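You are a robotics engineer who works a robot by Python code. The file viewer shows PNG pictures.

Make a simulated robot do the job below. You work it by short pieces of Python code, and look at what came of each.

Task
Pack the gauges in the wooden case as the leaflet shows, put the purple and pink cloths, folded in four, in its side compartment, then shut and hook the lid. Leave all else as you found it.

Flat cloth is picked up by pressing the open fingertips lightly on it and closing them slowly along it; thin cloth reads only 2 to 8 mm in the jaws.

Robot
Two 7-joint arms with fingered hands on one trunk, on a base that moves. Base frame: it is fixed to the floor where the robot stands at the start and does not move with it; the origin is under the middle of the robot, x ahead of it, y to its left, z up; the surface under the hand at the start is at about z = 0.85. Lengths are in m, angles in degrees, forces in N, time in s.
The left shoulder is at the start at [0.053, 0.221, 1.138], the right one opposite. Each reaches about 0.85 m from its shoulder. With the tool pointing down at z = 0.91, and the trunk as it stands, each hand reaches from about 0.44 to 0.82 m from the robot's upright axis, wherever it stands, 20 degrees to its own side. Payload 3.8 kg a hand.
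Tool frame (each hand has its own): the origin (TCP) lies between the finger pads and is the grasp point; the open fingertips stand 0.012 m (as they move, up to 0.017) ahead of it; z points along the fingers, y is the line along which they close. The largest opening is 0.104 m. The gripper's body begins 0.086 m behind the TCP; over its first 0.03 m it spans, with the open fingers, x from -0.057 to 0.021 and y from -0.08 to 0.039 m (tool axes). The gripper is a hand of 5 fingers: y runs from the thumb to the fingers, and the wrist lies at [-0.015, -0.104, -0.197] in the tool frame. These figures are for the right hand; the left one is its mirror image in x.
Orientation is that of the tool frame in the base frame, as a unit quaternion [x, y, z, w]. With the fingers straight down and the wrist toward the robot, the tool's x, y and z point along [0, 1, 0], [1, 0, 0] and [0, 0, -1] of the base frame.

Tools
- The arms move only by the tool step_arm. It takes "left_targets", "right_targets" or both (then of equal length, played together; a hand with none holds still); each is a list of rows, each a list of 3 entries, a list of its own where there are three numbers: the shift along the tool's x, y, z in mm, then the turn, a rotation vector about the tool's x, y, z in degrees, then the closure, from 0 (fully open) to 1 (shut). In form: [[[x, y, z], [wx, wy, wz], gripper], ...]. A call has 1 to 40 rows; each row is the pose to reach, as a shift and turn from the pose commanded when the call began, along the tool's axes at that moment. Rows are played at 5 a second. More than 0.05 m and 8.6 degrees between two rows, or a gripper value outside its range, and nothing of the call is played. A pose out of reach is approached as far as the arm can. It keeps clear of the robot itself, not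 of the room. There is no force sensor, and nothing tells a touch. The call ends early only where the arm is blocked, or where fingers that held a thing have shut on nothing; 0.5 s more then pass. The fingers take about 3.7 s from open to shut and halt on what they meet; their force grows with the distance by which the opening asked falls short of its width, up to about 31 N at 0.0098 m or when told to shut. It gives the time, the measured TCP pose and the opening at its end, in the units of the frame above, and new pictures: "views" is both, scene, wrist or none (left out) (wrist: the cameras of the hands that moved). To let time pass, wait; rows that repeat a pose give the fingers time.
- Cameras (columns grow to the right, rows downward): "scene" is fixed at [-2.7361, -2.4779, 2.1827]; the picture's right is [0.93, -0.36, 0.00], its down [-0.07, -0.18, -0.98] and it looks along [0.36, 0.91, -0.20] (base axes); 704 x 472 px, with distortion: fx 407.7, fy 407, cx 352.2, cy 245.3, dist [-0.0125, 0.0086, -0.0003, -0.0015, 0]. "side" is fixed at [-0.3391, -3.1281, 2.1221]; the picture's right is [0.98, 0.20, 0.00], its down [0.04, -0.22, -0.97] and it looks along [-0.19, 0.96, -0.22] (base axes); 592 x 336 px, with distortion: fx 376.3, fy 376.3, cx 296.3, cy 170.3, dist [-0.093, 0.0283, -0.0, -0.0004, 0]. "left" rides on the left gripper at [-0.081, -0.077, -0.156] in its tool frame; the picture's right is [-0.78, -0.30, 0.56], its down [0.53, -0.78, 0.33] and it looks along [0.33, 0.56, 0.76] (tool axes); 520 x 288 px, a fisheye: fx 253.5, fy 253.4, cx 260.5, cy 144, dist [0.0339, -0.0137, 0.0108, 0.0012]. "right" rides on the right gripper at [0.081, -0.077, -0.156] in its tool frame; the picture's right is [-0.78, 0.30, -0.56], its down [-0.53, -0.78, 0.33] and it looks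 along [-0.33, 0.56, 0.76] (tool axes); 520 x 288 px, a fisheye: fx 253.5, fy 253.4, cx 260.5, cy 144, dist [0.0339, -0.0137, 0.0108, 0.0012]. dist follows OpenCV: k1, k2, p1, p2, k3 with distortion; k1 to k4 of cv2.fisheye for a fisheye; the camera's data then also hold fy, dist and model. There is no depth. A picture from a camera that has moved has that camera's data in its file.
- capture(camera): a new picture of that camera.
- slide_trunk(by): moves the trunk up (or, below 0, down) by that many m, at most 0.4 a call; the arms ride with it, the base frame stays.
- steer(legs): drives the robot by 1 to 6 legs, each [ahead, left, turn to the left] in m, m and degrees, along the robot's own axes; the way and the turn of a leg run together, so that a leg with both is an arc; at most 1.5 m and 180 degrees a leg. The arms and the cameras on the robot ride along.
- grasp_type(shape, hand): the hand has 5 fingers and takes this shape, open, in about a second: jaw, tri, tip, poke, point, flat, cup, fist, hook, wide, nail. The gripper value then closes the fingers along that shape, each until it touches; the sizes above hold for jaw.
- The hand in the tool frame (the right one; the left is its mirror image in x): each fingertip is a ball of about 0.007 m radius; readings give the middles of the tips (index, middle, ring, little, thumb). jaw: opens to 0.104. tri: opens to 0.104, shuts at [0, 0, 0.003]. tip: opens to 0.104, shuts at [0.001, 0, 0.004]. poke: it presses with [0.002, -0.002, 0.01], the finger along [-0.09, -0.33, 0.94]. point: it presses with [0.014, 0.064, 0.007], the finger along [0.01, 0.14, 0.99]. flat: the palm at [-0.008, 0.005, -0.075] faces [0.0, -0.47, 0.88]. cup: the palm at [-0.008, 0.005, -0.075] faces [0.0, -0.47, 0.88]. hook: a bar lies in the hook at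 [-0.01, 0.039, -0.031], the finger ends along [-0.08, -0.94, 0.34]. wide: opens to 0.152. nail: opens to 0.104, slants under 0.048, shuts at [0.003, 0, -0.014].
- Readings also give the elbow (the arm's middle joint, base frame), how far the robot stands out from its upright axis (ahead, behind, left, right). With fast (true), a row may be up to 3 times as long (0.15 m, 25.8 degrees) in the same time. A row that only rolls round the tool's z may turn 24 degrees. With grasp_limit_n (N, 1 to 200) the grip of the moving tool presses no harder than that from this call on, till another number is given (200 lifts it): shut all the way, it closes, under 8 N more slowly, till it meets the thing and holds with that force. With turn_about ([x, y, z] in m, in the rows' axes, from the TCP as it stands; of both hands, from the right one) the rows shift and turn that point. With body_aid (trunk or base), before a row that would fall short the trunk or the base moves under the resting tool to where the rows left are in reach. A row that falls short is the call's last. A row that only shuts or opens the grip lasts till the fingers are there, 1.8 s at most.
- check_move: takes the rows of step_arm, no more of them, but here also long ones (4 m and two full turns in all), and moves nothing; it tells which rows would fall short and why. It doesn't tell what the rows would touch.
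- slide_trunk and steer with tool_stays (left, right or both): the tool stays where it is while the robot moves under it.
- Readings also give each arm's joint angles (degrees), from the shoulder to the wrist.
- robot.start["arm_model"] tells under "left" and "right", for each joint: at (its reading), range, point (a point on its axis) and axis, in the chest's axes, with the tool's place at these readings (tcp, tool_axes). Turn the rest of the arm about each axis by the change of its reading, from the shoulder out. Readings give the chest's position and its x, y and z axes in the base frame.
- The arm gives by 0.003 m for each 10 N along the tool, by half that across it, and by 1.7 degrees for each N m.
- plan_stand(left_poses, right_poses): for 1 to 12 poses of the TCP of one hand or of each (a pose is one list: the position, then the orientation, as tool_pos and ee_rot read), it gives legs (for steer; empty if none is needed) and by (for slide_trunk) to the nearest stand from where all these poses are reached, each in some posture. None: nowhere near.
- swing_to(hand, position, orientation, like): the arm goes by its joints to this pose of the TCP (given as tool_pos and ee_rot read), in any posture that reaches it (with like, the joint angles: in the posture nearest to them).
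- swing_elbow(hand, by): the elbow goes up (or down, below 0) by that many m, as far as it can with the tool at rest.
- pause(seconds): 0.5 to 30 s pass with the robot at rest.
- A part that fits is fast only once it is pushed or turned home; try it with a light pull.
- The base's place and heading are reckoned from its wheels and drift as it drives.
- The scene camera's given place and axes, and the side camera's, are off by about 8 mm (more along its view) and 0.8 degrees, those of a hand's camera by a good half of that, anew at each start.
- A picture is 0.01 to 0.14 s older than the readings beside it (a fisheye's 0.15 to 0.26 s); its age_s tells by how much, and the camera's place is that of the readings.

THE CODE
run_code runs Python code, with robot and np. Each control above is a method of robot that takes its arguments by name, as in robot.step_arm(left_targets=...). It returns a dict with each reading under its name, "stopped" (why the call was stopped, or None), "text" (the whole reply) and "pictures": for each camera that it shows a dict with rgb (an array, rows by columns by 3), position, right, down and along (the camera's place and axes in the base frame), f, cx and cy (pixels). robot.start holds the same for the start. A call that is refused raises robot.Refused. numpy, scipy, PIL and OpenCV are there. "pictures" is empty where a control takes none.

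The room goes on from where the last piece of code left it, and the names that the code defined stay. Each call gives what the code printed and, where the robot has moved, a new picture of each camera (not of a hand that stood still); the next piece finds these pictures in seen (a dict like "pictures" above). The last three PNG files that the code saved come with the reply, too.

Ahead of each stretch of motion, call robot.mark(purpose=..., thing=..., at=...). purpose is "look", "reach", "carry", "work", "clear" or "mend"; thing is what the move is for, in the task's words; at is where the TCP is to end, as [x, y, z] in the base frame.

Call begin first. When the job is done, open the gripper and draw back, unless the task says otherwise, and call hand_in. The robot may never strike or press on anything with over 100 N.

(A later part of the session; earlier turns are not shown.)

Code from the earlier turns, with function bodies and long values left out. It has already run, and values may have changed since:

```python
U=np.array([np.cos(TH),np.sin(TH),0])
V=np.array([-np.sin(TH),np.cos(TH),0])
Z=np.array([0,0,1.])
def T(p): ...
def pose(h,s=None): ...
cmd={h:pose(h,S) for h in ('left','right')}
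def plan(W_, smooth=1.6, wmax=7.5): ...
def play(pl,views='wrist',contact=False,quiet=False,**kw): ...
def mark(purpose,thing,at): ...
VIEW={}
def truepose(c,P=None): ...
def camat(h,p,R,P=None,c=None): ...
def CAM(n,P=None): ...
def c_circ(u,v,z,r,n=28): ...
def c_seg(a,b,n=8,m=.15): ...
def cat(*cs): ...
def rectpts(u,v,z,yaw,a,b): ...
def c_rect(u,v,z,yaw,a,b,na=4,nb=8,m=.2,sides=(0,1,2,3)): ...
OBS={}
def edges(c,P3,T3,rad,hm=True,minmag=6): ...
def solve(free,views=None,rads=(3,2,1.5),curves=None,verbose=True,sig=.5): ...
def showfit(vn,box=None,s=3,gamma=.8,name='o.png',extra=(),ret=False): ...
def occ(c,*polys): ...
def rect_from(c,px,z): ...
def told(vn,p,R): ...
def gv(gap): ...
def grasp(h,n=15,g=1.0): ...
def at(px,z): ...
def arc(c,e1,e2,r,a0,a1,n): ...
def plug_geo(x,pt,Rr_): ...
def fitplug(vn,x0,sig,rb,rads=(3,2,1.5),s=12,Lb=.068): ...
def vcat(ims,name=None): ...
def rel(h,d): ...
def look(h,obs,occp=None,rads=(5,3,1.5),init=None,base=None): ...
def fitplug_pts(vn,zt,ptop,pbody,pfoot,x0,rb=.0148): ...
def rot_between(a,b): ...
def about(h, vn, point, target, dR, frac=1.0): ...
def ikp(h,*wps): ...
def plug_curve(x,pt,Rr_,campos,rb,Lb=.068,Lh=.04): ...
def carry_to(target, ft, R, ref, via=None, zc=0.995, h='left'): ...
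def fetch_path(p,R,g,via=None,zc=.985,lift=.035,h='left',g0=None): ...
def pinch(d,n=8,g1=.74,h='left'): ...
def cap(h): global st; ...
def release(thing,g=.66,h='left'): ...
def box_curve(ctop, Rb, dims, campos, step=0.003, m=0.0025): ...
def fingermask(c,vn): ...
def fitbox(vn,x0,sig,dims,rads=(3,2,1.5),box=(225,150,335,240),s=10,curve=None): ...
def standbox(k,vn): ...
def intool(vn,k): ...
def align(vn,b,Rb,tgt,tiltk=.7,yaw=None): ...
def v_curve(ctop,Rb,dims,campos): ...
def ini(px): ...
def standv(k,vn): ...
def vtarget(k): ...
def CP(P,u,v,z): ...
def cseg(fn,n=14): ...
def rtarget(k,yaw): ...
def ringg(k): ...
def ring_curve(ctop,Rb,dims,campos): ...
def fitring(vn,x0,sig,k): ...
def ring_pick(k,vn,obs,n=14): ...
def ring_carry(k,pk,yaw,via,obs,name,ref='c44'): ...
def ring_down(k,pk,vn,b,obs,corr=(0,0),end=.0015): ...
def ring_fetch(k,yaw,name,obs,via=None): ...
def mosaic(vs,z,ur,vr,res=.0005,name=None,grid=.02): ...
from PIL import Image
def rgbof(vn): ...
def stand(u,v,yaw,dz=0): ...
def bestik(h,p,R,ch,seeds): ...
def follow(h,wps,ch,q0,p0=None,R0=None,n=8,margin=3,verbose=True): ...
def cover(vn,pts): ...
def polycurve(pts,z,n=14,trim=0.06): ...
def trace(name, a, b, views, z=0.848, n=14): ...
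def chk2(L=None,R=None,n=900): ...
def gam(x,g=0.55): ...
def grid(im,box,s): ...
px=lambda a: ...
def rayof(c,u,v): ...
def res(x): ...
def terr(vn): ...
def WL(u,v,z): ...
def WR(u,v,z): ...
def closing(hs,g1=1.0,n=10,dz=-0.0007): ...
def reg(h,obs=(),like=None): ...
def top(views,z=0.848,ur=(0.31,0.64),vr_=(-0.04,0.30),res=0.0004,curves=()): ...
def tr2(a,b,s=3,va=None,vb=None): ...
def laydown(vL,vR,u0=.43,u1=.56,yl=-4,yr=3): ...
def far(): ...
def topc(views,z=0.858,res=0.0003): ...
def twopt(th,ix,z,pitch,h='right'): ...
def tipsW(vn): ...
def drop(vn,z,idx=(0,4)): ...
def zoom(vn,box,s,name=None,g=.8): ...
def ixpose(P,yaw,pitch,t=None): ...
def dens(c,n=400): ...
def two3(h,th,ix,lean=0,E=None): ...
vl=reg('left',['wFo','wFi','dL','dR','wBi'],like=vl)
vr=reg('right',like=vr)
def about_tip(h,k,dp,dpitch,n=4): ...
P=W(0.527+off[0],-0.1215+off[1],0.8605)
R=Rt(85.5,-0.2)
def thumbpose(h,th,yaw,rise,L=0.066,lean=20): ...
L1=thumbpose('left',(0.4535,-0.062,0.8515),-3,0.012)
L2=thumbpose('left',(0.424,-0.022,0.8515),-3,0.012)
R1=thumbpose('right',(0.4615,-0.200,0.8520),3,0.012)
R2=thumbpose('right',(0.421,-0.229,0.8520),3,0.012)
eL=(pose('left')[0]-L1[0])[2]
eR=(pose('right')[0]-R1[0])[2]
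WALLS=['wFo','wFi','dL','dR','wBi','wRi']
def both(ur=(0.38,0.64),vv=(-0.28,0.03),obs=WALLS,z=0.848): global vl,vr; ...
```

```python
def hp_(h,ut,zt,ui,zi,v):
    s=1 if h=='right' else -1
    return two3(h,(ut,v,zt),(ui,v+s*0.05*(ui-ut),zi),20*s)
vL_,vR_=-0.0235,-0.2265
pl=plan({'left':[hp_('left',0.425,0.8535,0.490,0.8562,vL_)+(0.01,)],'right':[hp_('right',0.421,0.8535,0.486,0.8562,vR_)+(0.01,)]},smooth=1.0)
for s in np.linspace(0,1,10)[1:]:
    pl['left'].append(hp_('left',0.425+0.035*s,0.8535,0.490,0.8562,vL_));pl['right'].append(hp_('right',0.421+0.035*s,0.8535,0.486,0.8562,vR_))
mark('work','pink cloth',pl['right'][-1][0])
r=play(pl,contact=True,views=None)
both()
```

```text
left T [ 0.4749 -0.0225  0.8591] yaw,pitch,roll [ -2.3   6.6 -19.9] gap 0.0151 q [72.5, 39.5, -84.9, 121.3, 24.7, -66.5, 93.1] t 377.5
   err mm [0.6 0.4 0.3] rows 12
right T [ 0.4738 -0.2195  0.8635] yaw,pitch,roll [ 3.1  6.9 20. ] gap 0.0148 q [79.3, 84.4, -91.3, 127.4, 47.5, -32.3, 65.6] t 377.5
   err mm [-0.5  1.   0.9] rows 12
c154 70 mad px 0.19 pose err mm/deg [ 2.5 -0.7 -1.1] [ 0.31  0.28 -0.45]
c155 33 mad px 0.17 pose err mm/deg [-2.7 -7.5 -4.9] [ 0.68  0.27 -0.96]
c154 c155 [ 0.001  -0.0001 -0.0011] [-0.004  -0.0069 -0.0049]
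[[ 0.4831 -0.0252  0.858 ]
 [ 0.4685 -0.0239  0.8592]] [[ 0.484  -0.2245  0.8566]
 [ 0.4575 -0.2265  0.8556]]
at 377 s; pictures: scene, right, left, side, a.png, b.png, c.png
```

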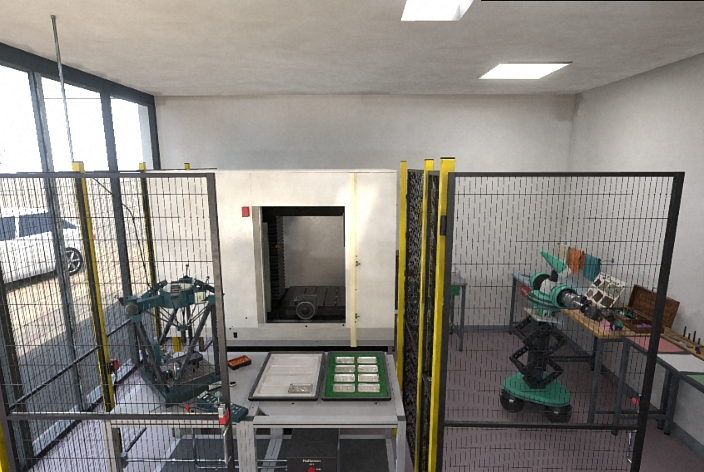

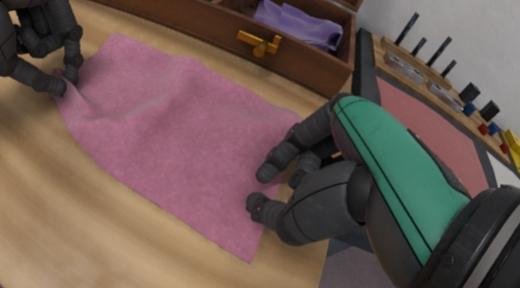

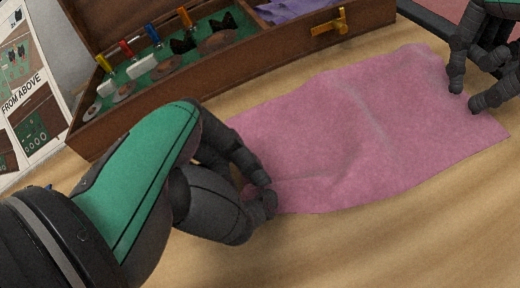

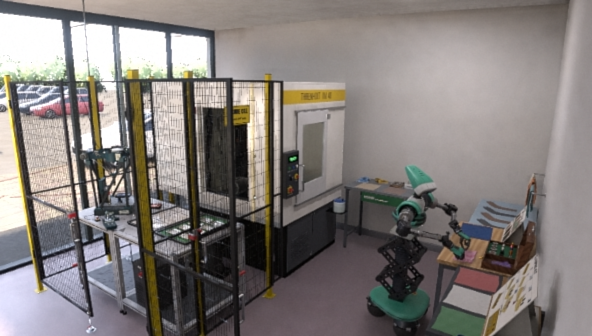

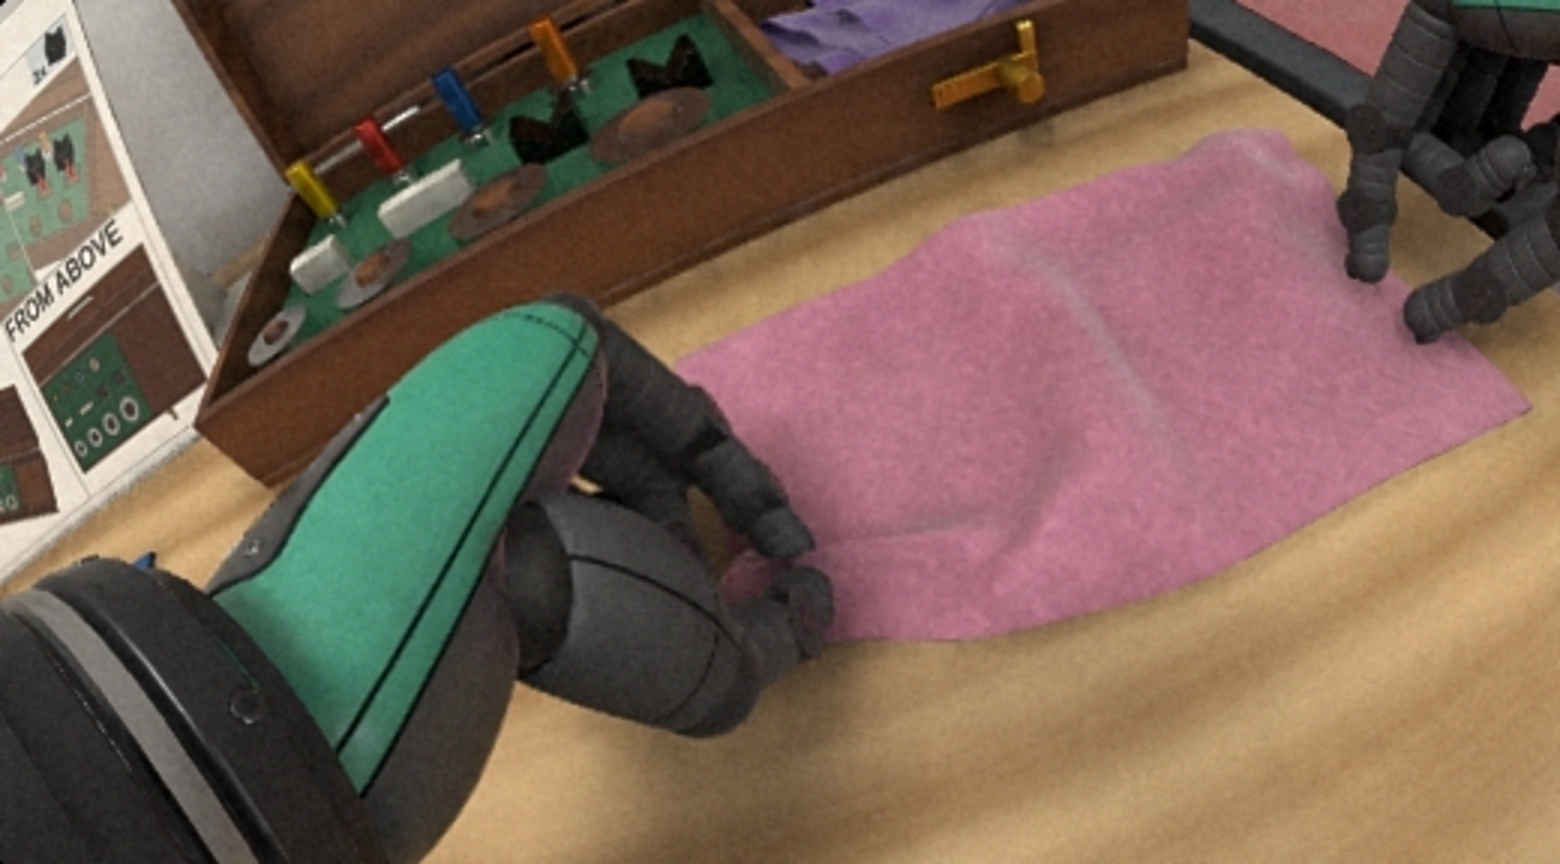

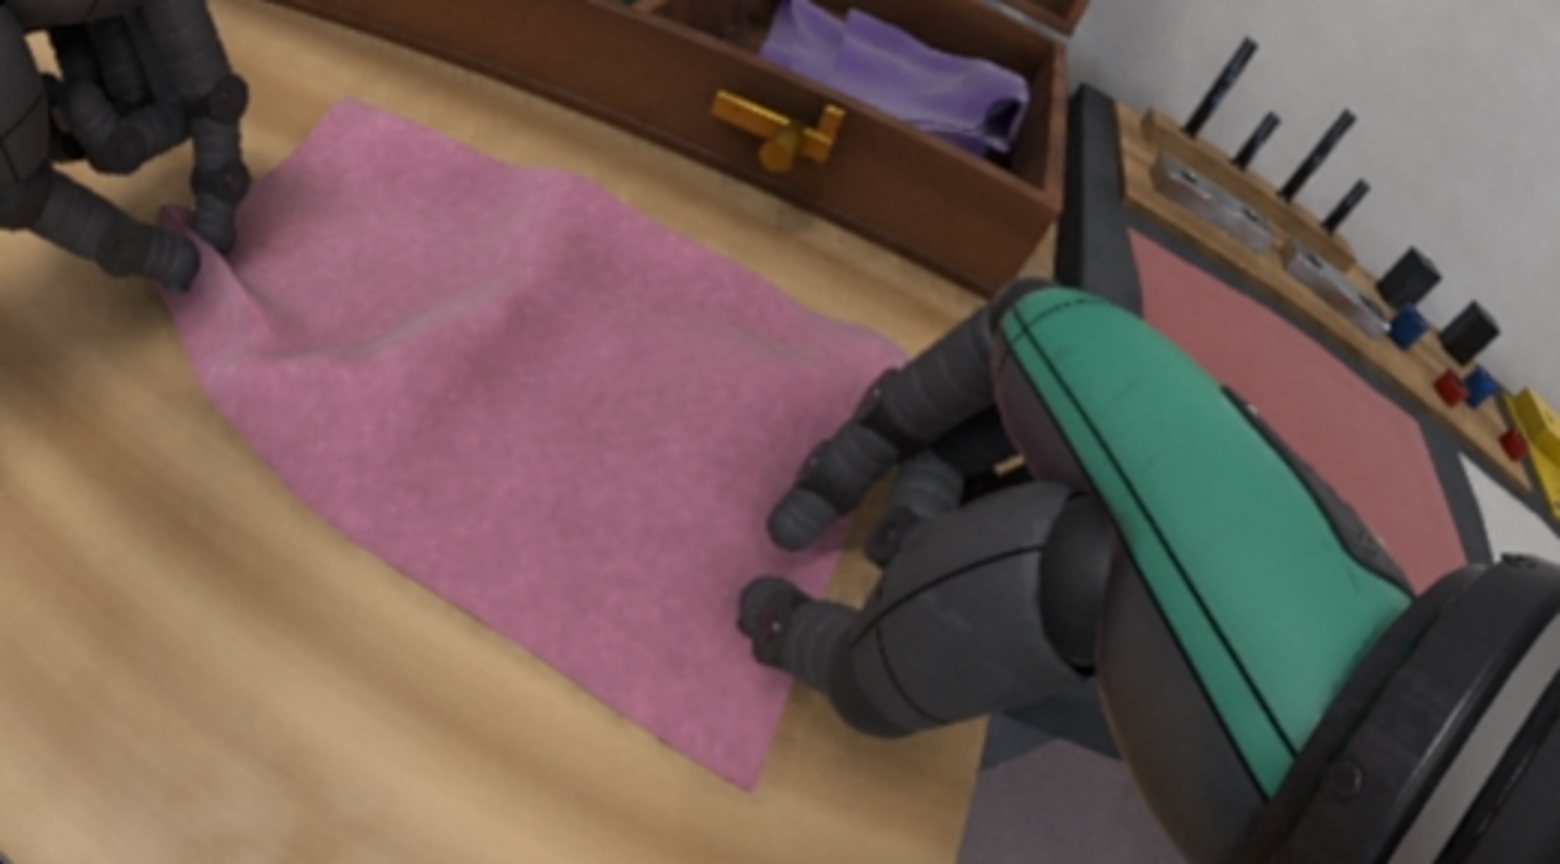

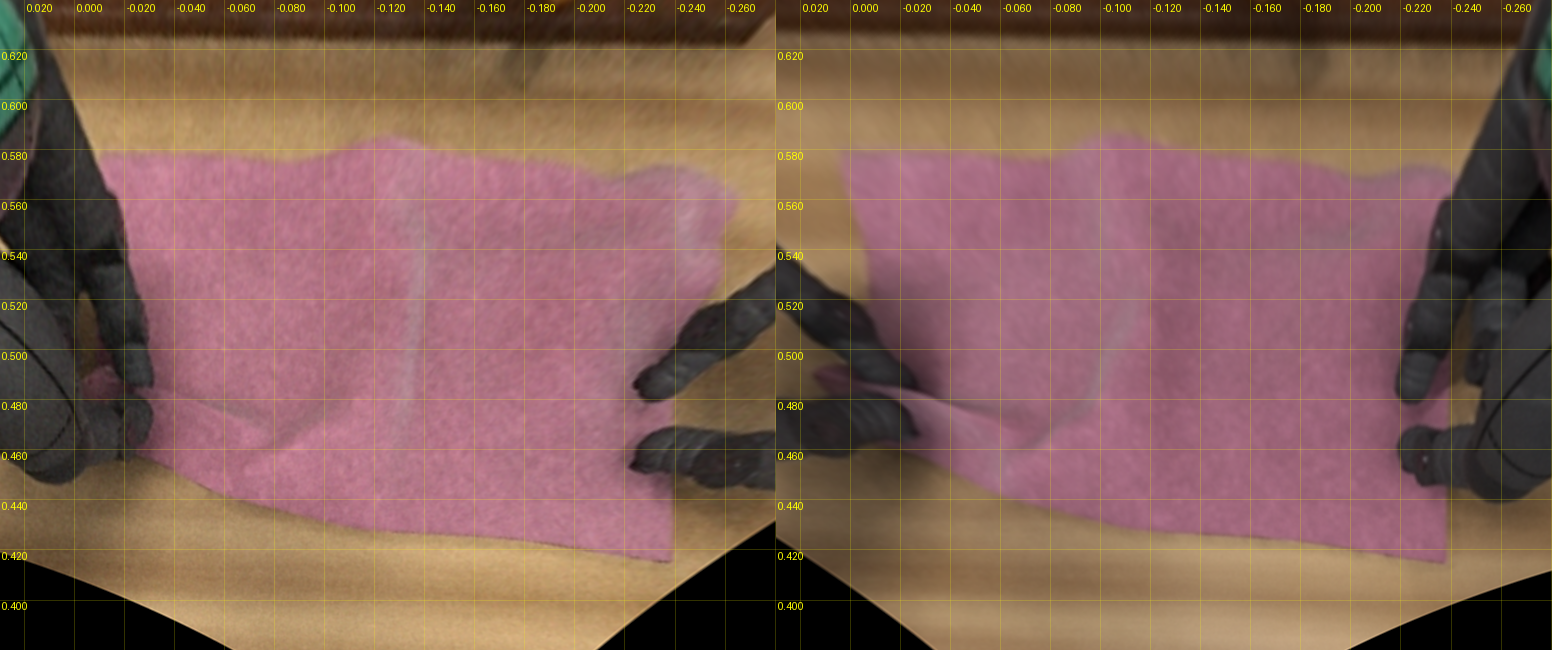

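```python
vR_=-0.217
a0=hp_('right',0.4575,0.866,0.486,0.868,-0.224);a1=hp_('right',0.426,0.864,0.489,0.868,vR_);a2=hp_('right',0.426,0.8518,0.489,0.8565,vR_)
mark('mend','pink cloth',a2[0])
r=play(plan({'right':[(a0[0],a0[1],None,0.01),(a1[0],a1[1],a1[2],0.003),(a2[0],a2[1],a2[2],0.005)]},smooth=1.0),contact=True,views=None)
vr=reg('right',WALLS,like=vr);print(tipsW(vr)[[0,4]])
rows=[hp_('right',0.426+0.034*s,0.8518,0.489,0.8565,vR_) for s in np.linspace(0,1,10)[1:]]
r=play({'right':rows},contact=True,views=None)
both()
```

```text
right T [ 0.46   -0.2101  0.8653] yaw,pitch,roll [ 3.6  5.4 20.1] gap 0.0488 q [78.9, 84.7, -90.5, 129.6, 48.6, -34.6, 65.8] t 380.2
   err mm [-0.9  0.   3.4] rows 11
c156 32 mad px 0.19 pose err mm/deg [-2.4 -7.8 -4.5] [ 0.72  0.23 -1.12]
[[ 0.4886 -0.2151  0.8601]
 [ 0.4238 -0.2172  0.8554]]
right T [ 0.4773 -0.2105  0.863 ] yaw,pitch,roll [ 3.  11.3 20.3] gap 0.0074 q [76.1, 83.9, -90.4, 128.4, 35.4, -29.9, 74.7] t 383.2
   err mm [-0.3  0.5  1.1] rows 9
c157 71 mad px 0.19 pose err mm/deg [ 2.8 -0.6 -0.5] [ 0.24  0.24 -0.38]
c158 53 mad px 0.18 pose err mm/deg [-2.3 -6.5 -3.9] [ 0.66  0.2  -0.97]
c157 c158 [ 0.0013 -0.0001 -0.0005] [-0.0037 -0.0059 -0.0039]
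[[ 0.4902 -0.0252  0.8595]
 [ 0.4604 -0.0234  0.8565]] [[ 0.4838 -0.2133  0.8576]
 [ 0.4661 -0.215   0.8568]]
at 384 s; pictures: scene, right, left, side, a.png, b.png, c.png
```

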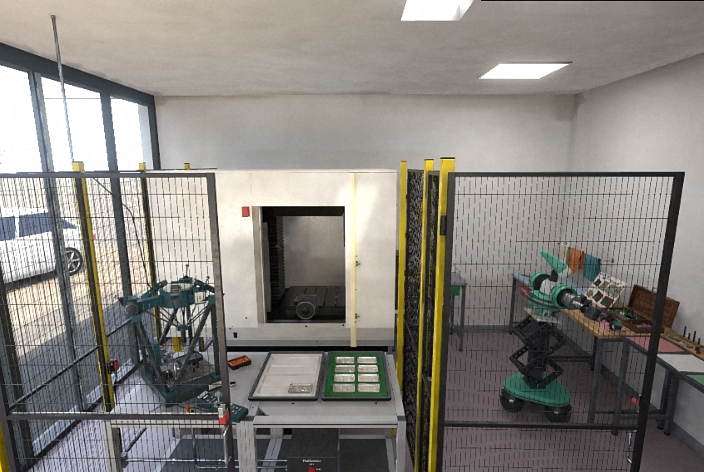

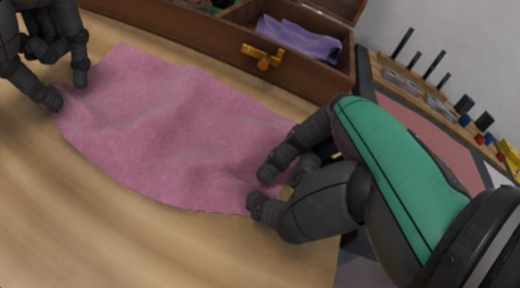

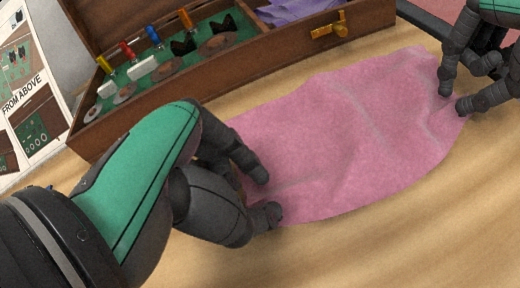

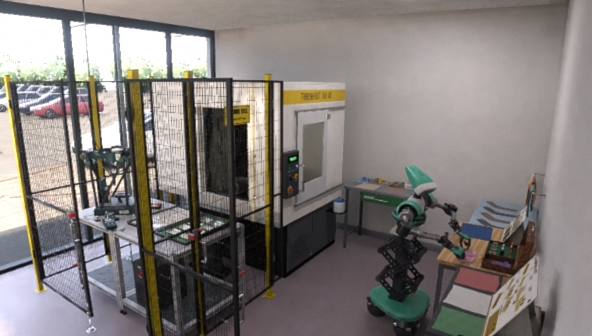

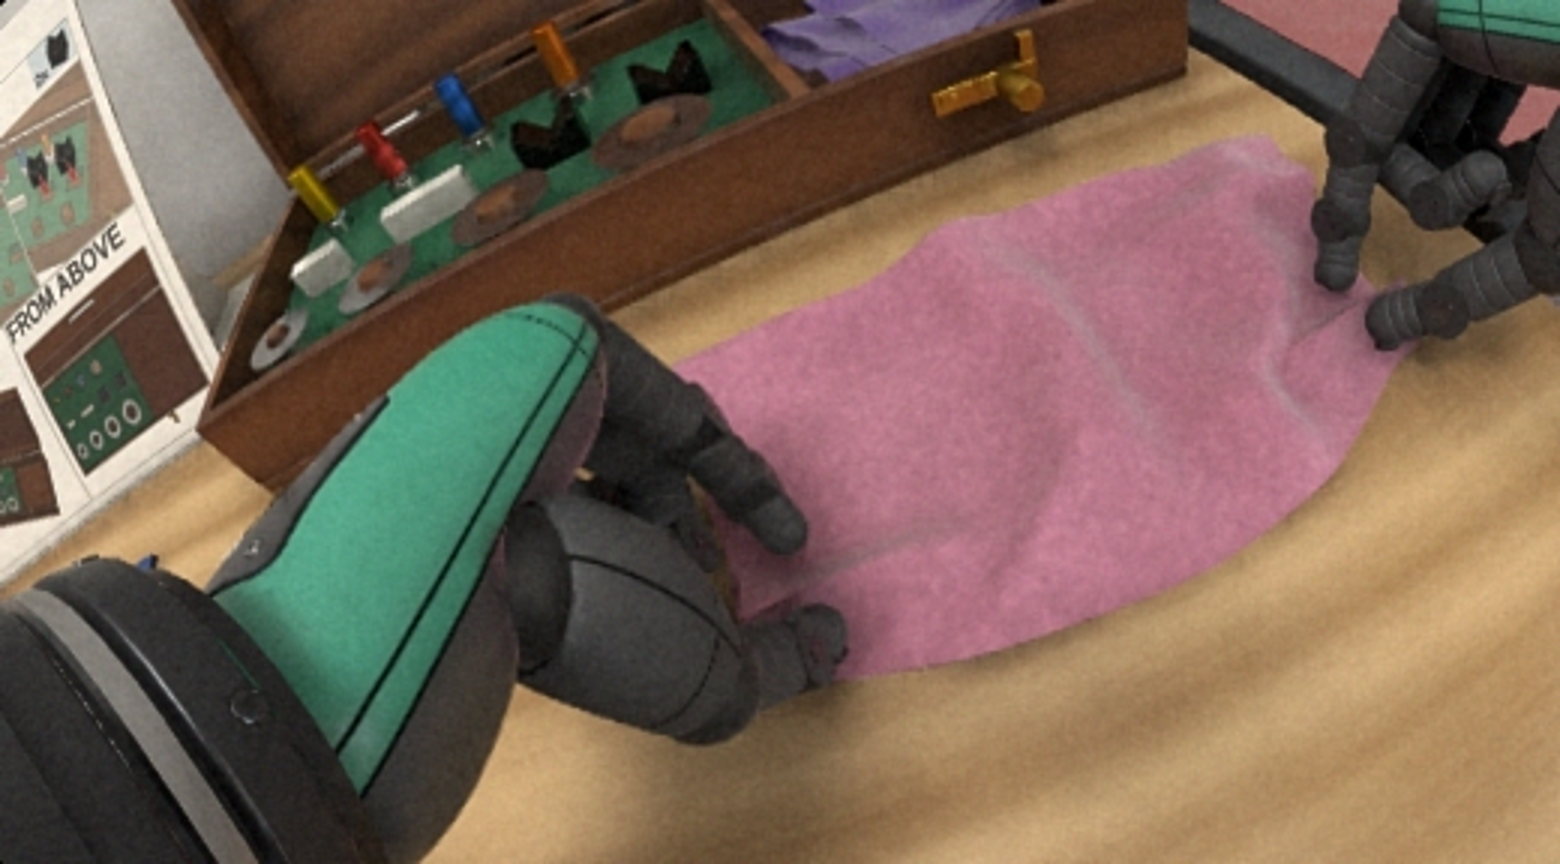

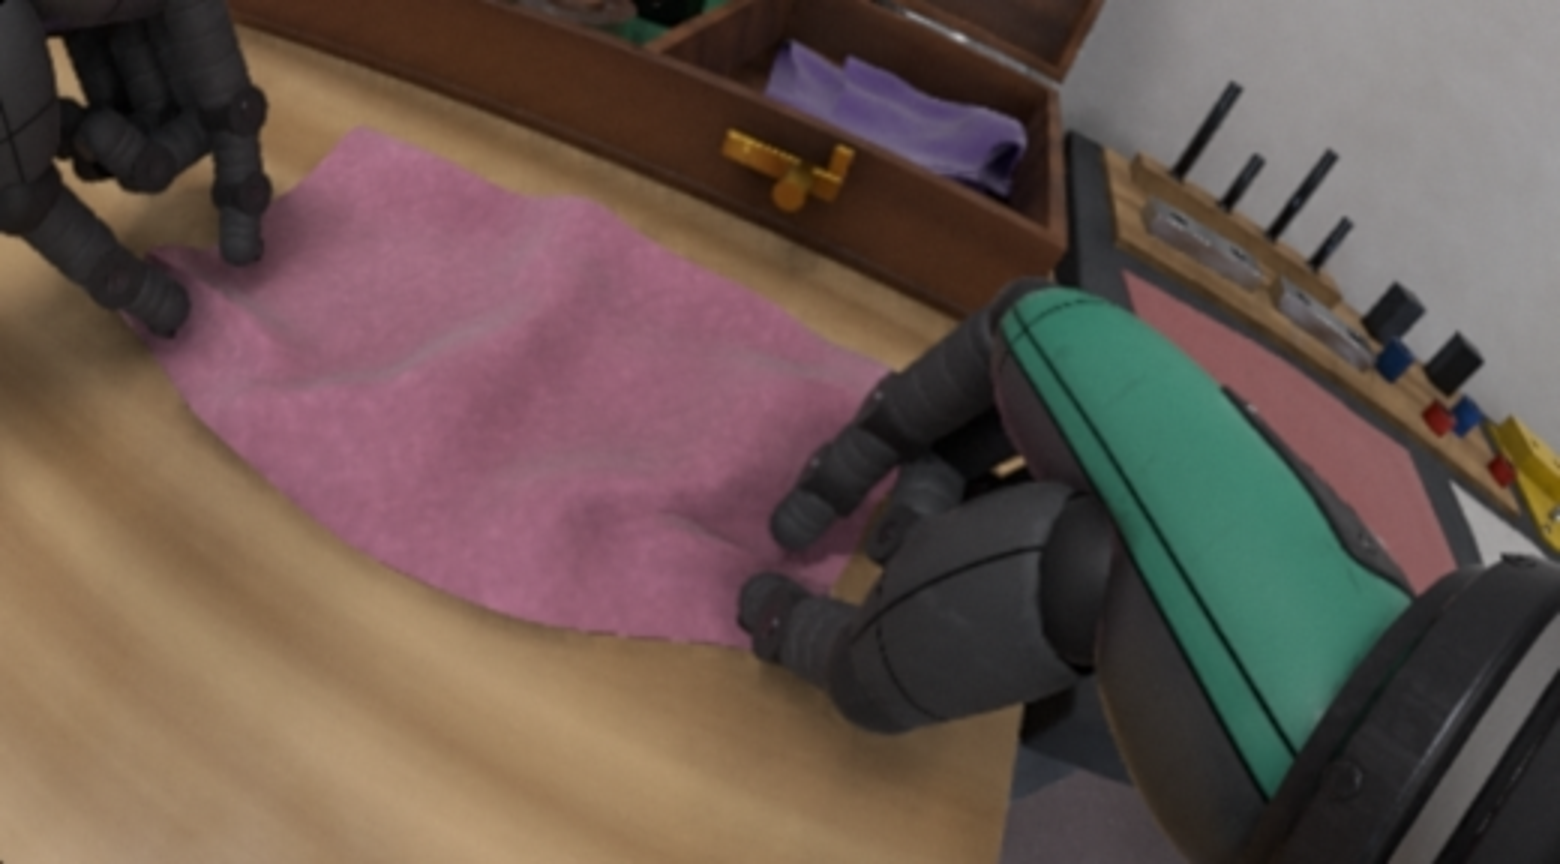

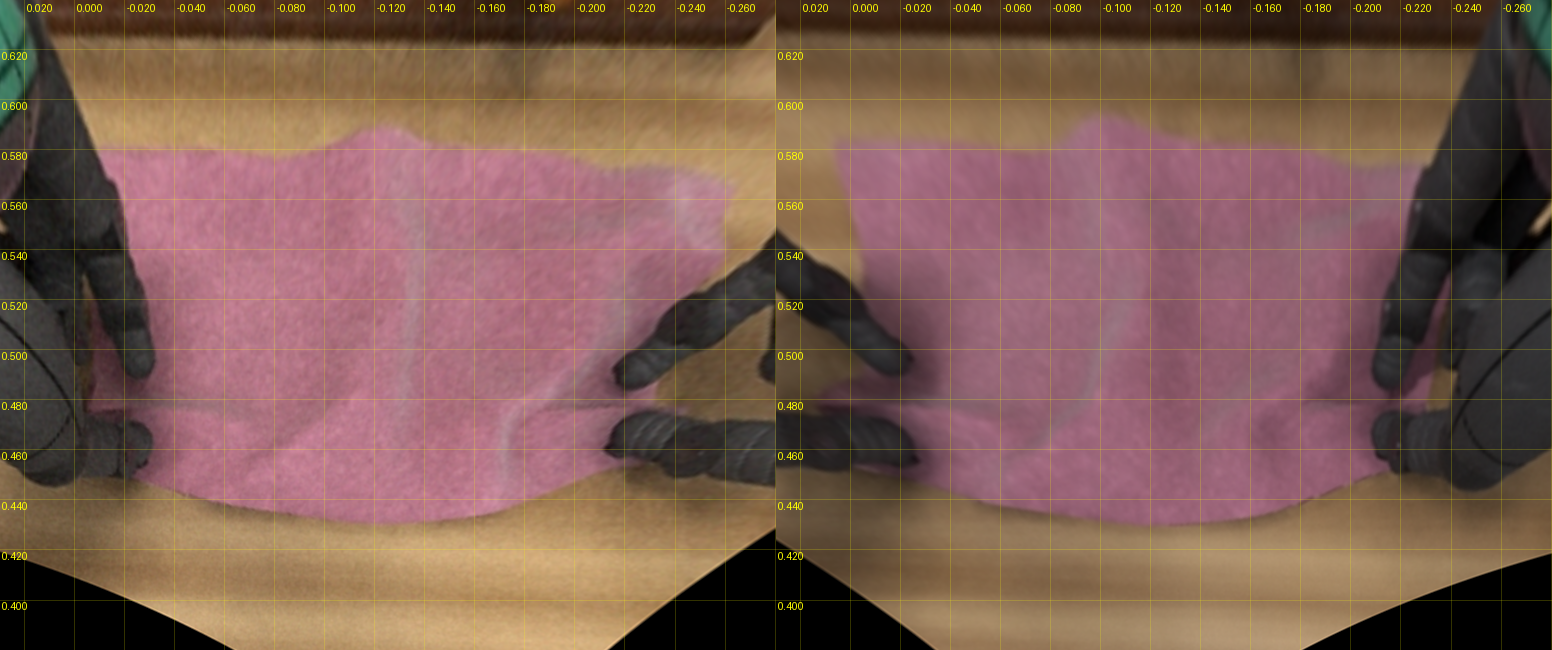

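```python
cl0,cr0=cmd['left'],cmd['right']
mark('work','pink cloth',cr0[0]+Z*.05)
r=play({'left':[(cl0[0],cl0[1],1.0)]*2,'right':[(cr0[0]+Z*.0005,cr0[1],1.0)]*2},contact=True,views=None,grasp_limit_n=12)
r=play(plan({'left':[(cl0[0]+Z*.055+U*.012,cl0[1],1.0,0.012)],'right':[(cr0[0]+Z*.055+U*.012,cr0[1],1.0,0.012)]}),contact=True,views=None)
both()
```

```text
left T [ 0.4741 -0.0228  0.8614] yaw,pitch,roll [ -2.4   6.7 -20. ] gap 0.0 q [72.6, 39.5, -84.8, 121.5, 24.9, -66.5, 93.1] t 385.6
   err mm [-0.3  0.   2.6] rows 2
right T [ 0.477  -0.2099  0.865 ] yaw,pitch,roll [ 3.2 11.3 20.3] gap 0.0 q [76.2, 84.1, -90.3, 128.6, 35.8, -30.0, 74.4] t 385.6
   err mm [-0.6  1.1  2.6] rows 2
left T [ 0.4875 -0.023   0.9141] yaw,pitch,roll [ -2.3   6.6 -19.9] gap 0.0 q [77.2, 39.0, -79.6, 121.9, 33.6, -70.4, 89.1] t 387.4
   err mm [ 1.2 -0.2  0.3] rows 7
right T [ 0.4901 -0.2109  0.9173] yaw,pitch,roll [ 3.1 11.1 20.3] gap 0.0 q [81.3, 84.8, -85.3, 129.4, 51.1, -35.4, 64.4] t 387.4
   err mm [0.5 0.1 0.4] rows 7
c159 80 mad px 0.18 pose err mm/deg [ 1.8 -0.8 -1.7] [ 0.27  0.49 -0.47]
c160 95 mad px 0.24 pose err mm/deg [-3.6 -7.3 -4.3] [ 0.53  0.34 -0.79]
c159 c160 [ 0.0003 -0.0002 -0.0017] [-0.005  -0.0067 -0.0043]
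[[ 0.4925 -0.0252  0.9098]
 [ 0.479  -0.025   0.9078]] [[ 0.4908 -0.2149  0.91  ]
 [ 0.4772 -0.2157  0.908 ]]
at 387 s; pictures: scene, right, left, side, a.png, b.png, c.png
```

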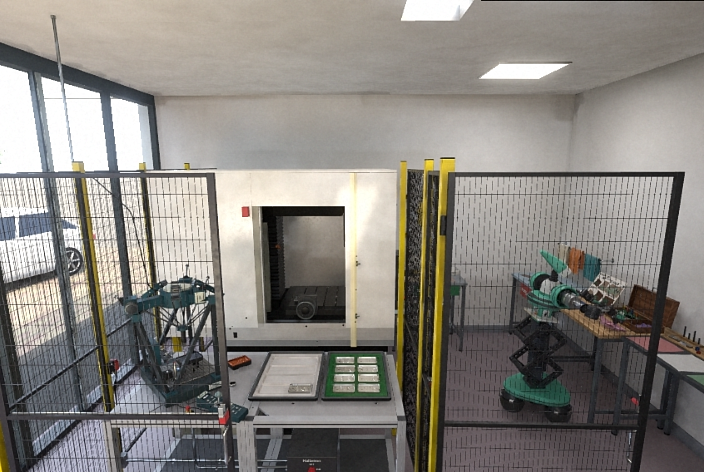

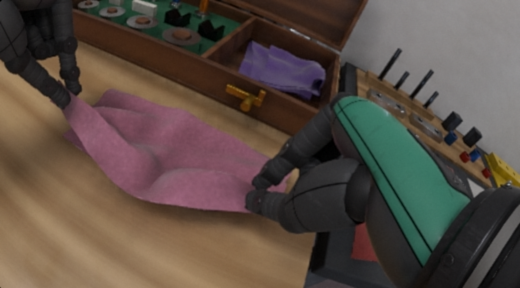

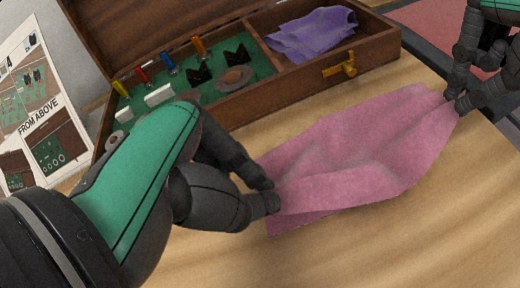

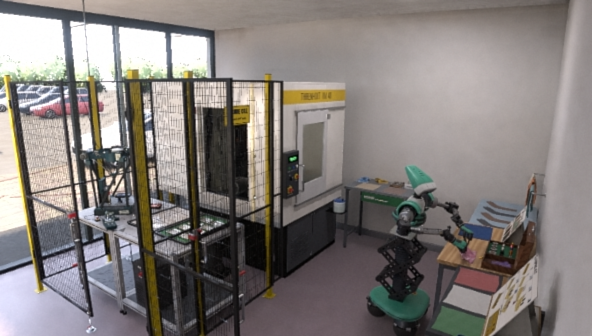

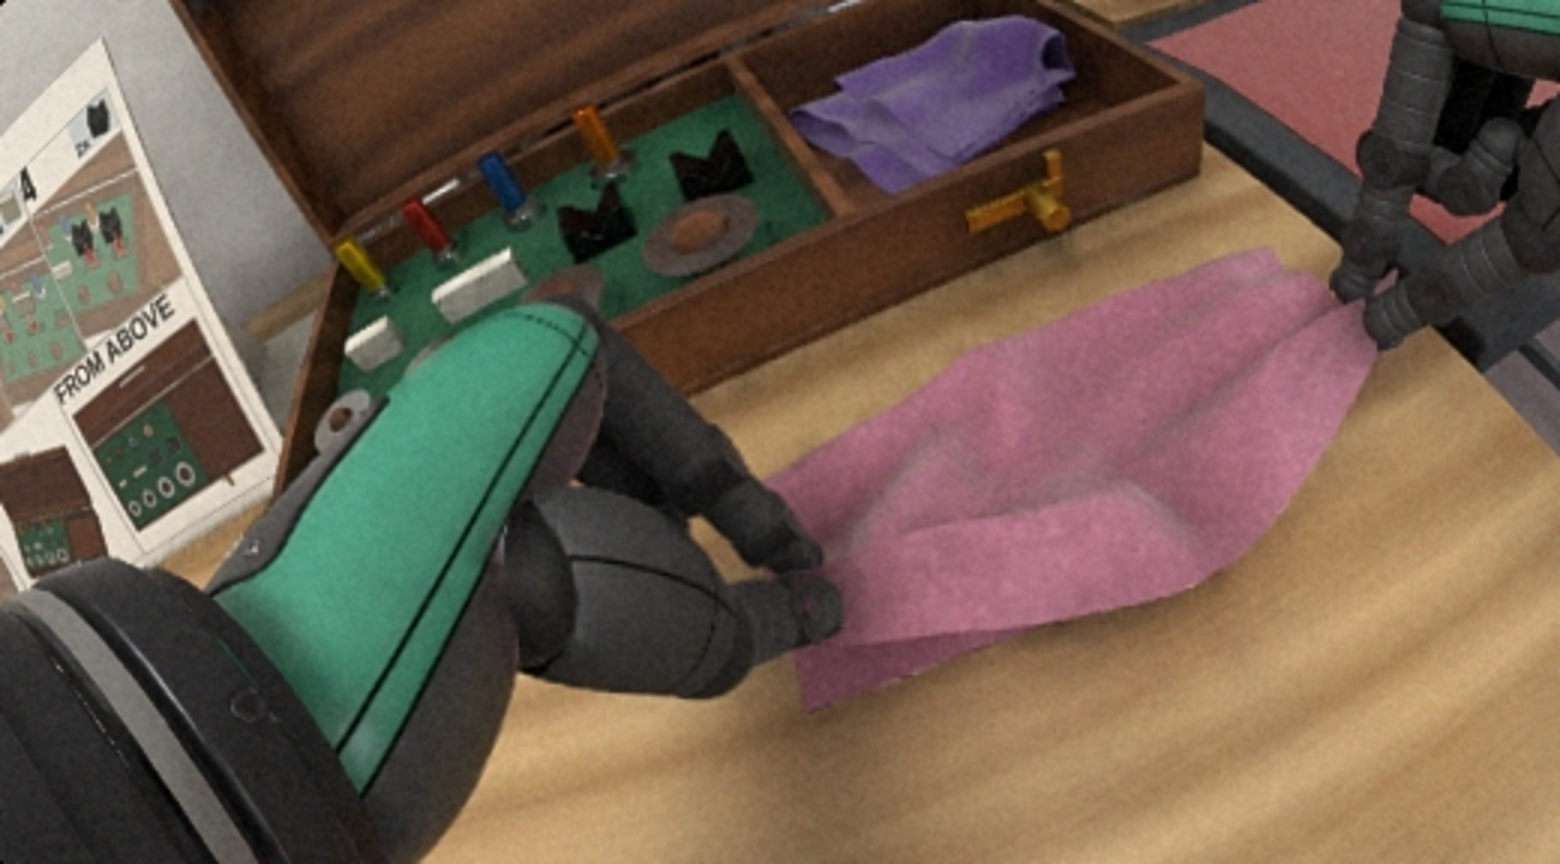

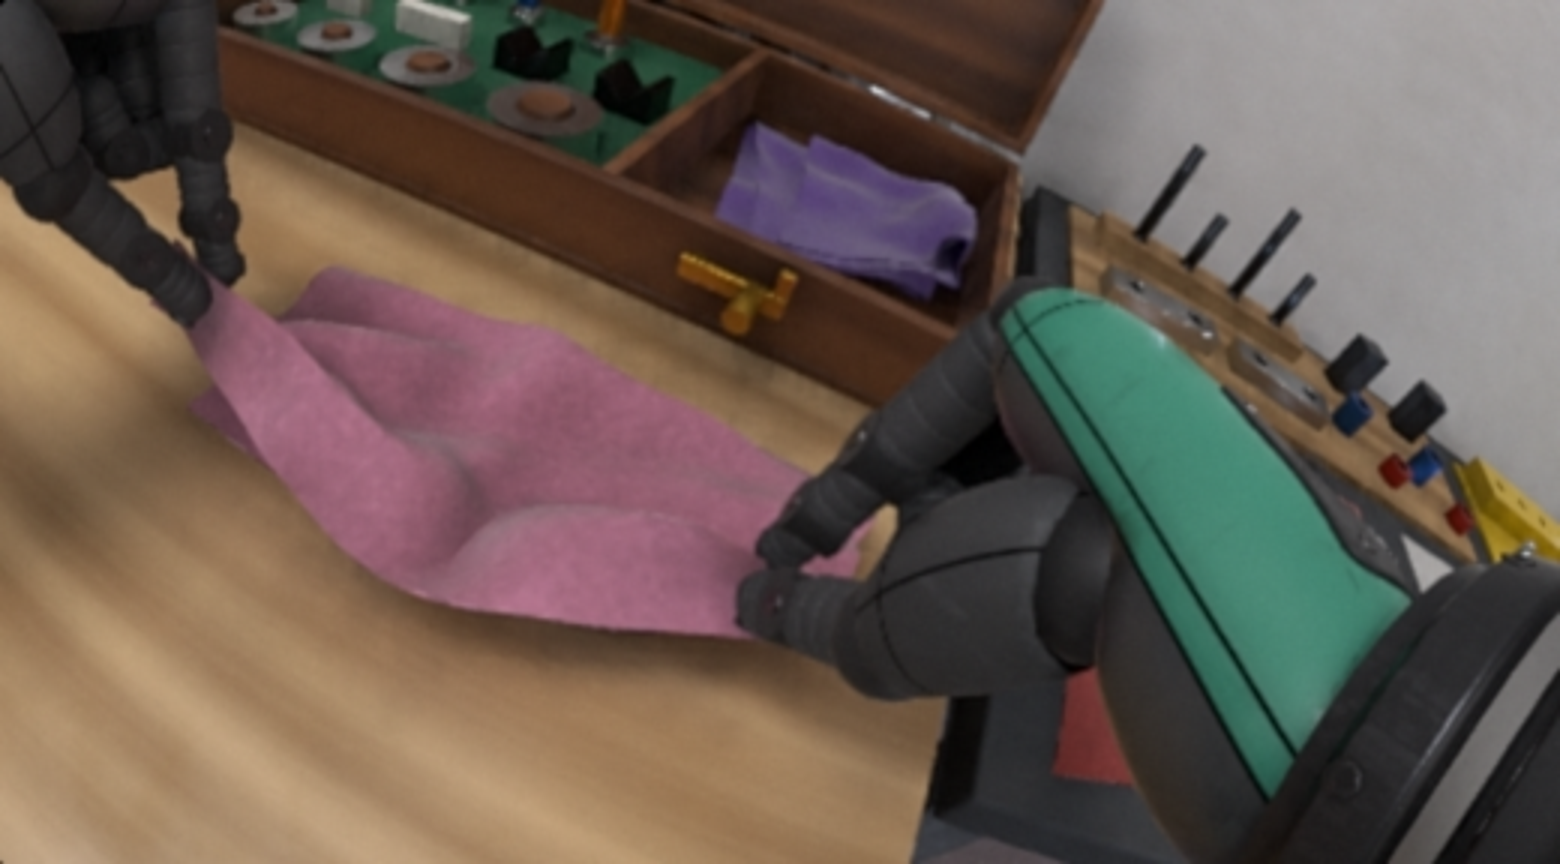

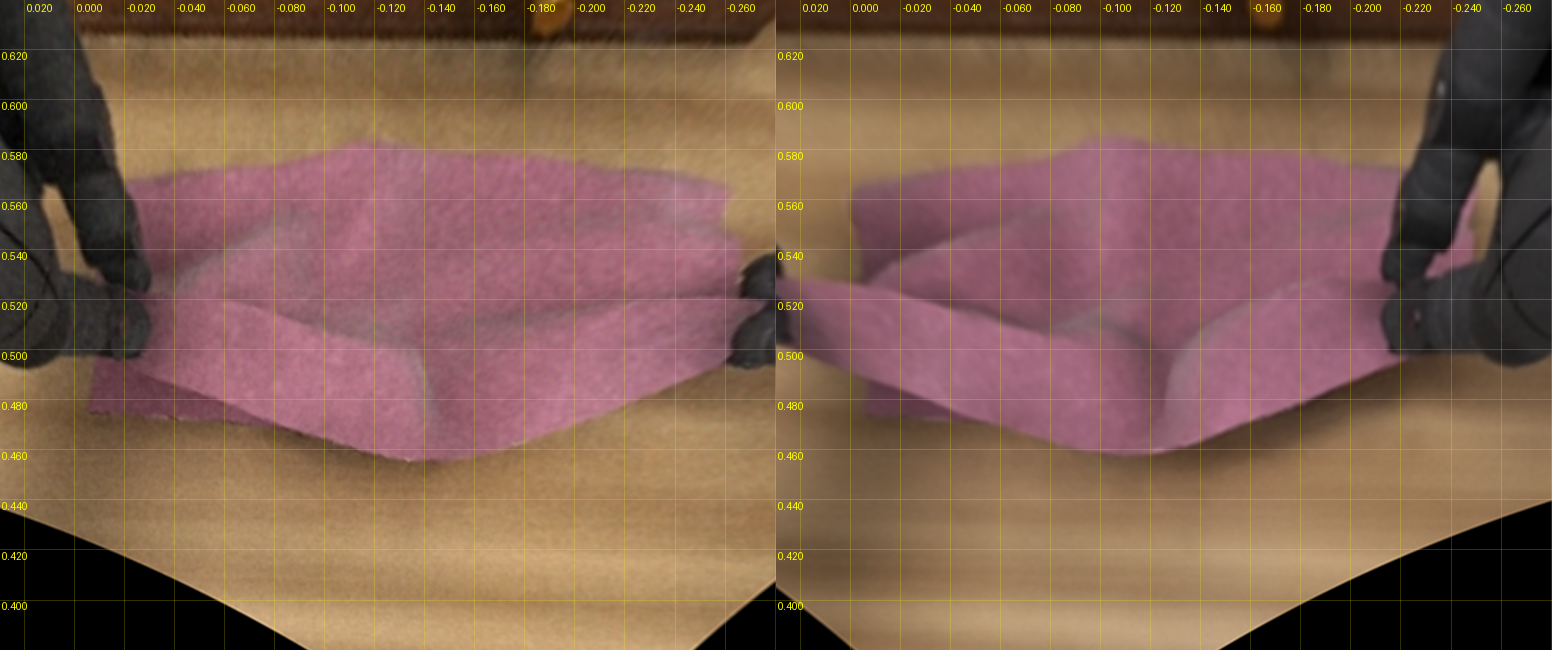

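```python
EL=np.array([0.0007,-0.0002,-0.001]);ER=np.array([-0.0042,-0.0065,-0.0043])
RLh,RRh=cmd['left'][1],cmd['right'][1]
def hold2(pts,vL=-0.021,vR=-0.227,sp=0.018,duR=0,RL=None,RR=None):
    RL=RLh if RL is None else RL;RR=RRh if RR is None else RR
    t=np.array([0,-0.0007,0.0035])
    return plan({'left':[(WL(u,vL,z)-RL@t,RL,1.0,sp) for u,z in pts],'right':[(WR(u+duR,vR,z)-RR@t,RR,1.0,sp) for u,z in pts]})
pl=hold2([(0.505,0.927),(0.535,0.946),(0.565,0.954)])
mark('work','pink cloth',pl['right'][-1][0])
r=play(pl,contact=True,views=None)
both()
```

```text
left T [ 0.565  -0.02    0.9574] yaw,pitch,roll [ -2.3   6.6 -19.8] gap 0.0 q [83.8, 34.5, -76.5, 106.5, 44.4, -65.7, 78.4] t 389.8
   err mm [ 0.3 -0.3 -0.9] rows 7
right T [ 0.5684 -0.2219  0.962 ] yaw,pitch,roll [ 2.8 11.6 20.2] gap 0.0 q [86.0, 74.1, -80.2, 113.5, 66.4, -39.9, 50.7] t 389.8
   err mm [-1.  -0.1  0.3] rows 7
c161 90 mad px 0.19 pose err mm/deg [ 3.3 -1.3 -1.4] [ 0.06  0.92 -0.46]
c162 88 mad px 0.17 pose err mm/deg [-2.6 -9.1 -3.2] [ 0.4  -0.01 -0.83]
c161 c162 [ 0.0018 -0.0006 -0.0014] [-0.0039 -0.0084 -0.0032]
[[ 0.5715 -0.0226  0.9534]
 [ 0.558  -0.0224  0.9514]] [[ 0.5702 -0.2277  0.9559]
 [ 0.5567 -0.2284  0.9537]]
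at 390 s; pictures: scene, right, left, side, a.png, b.png, c.png
```

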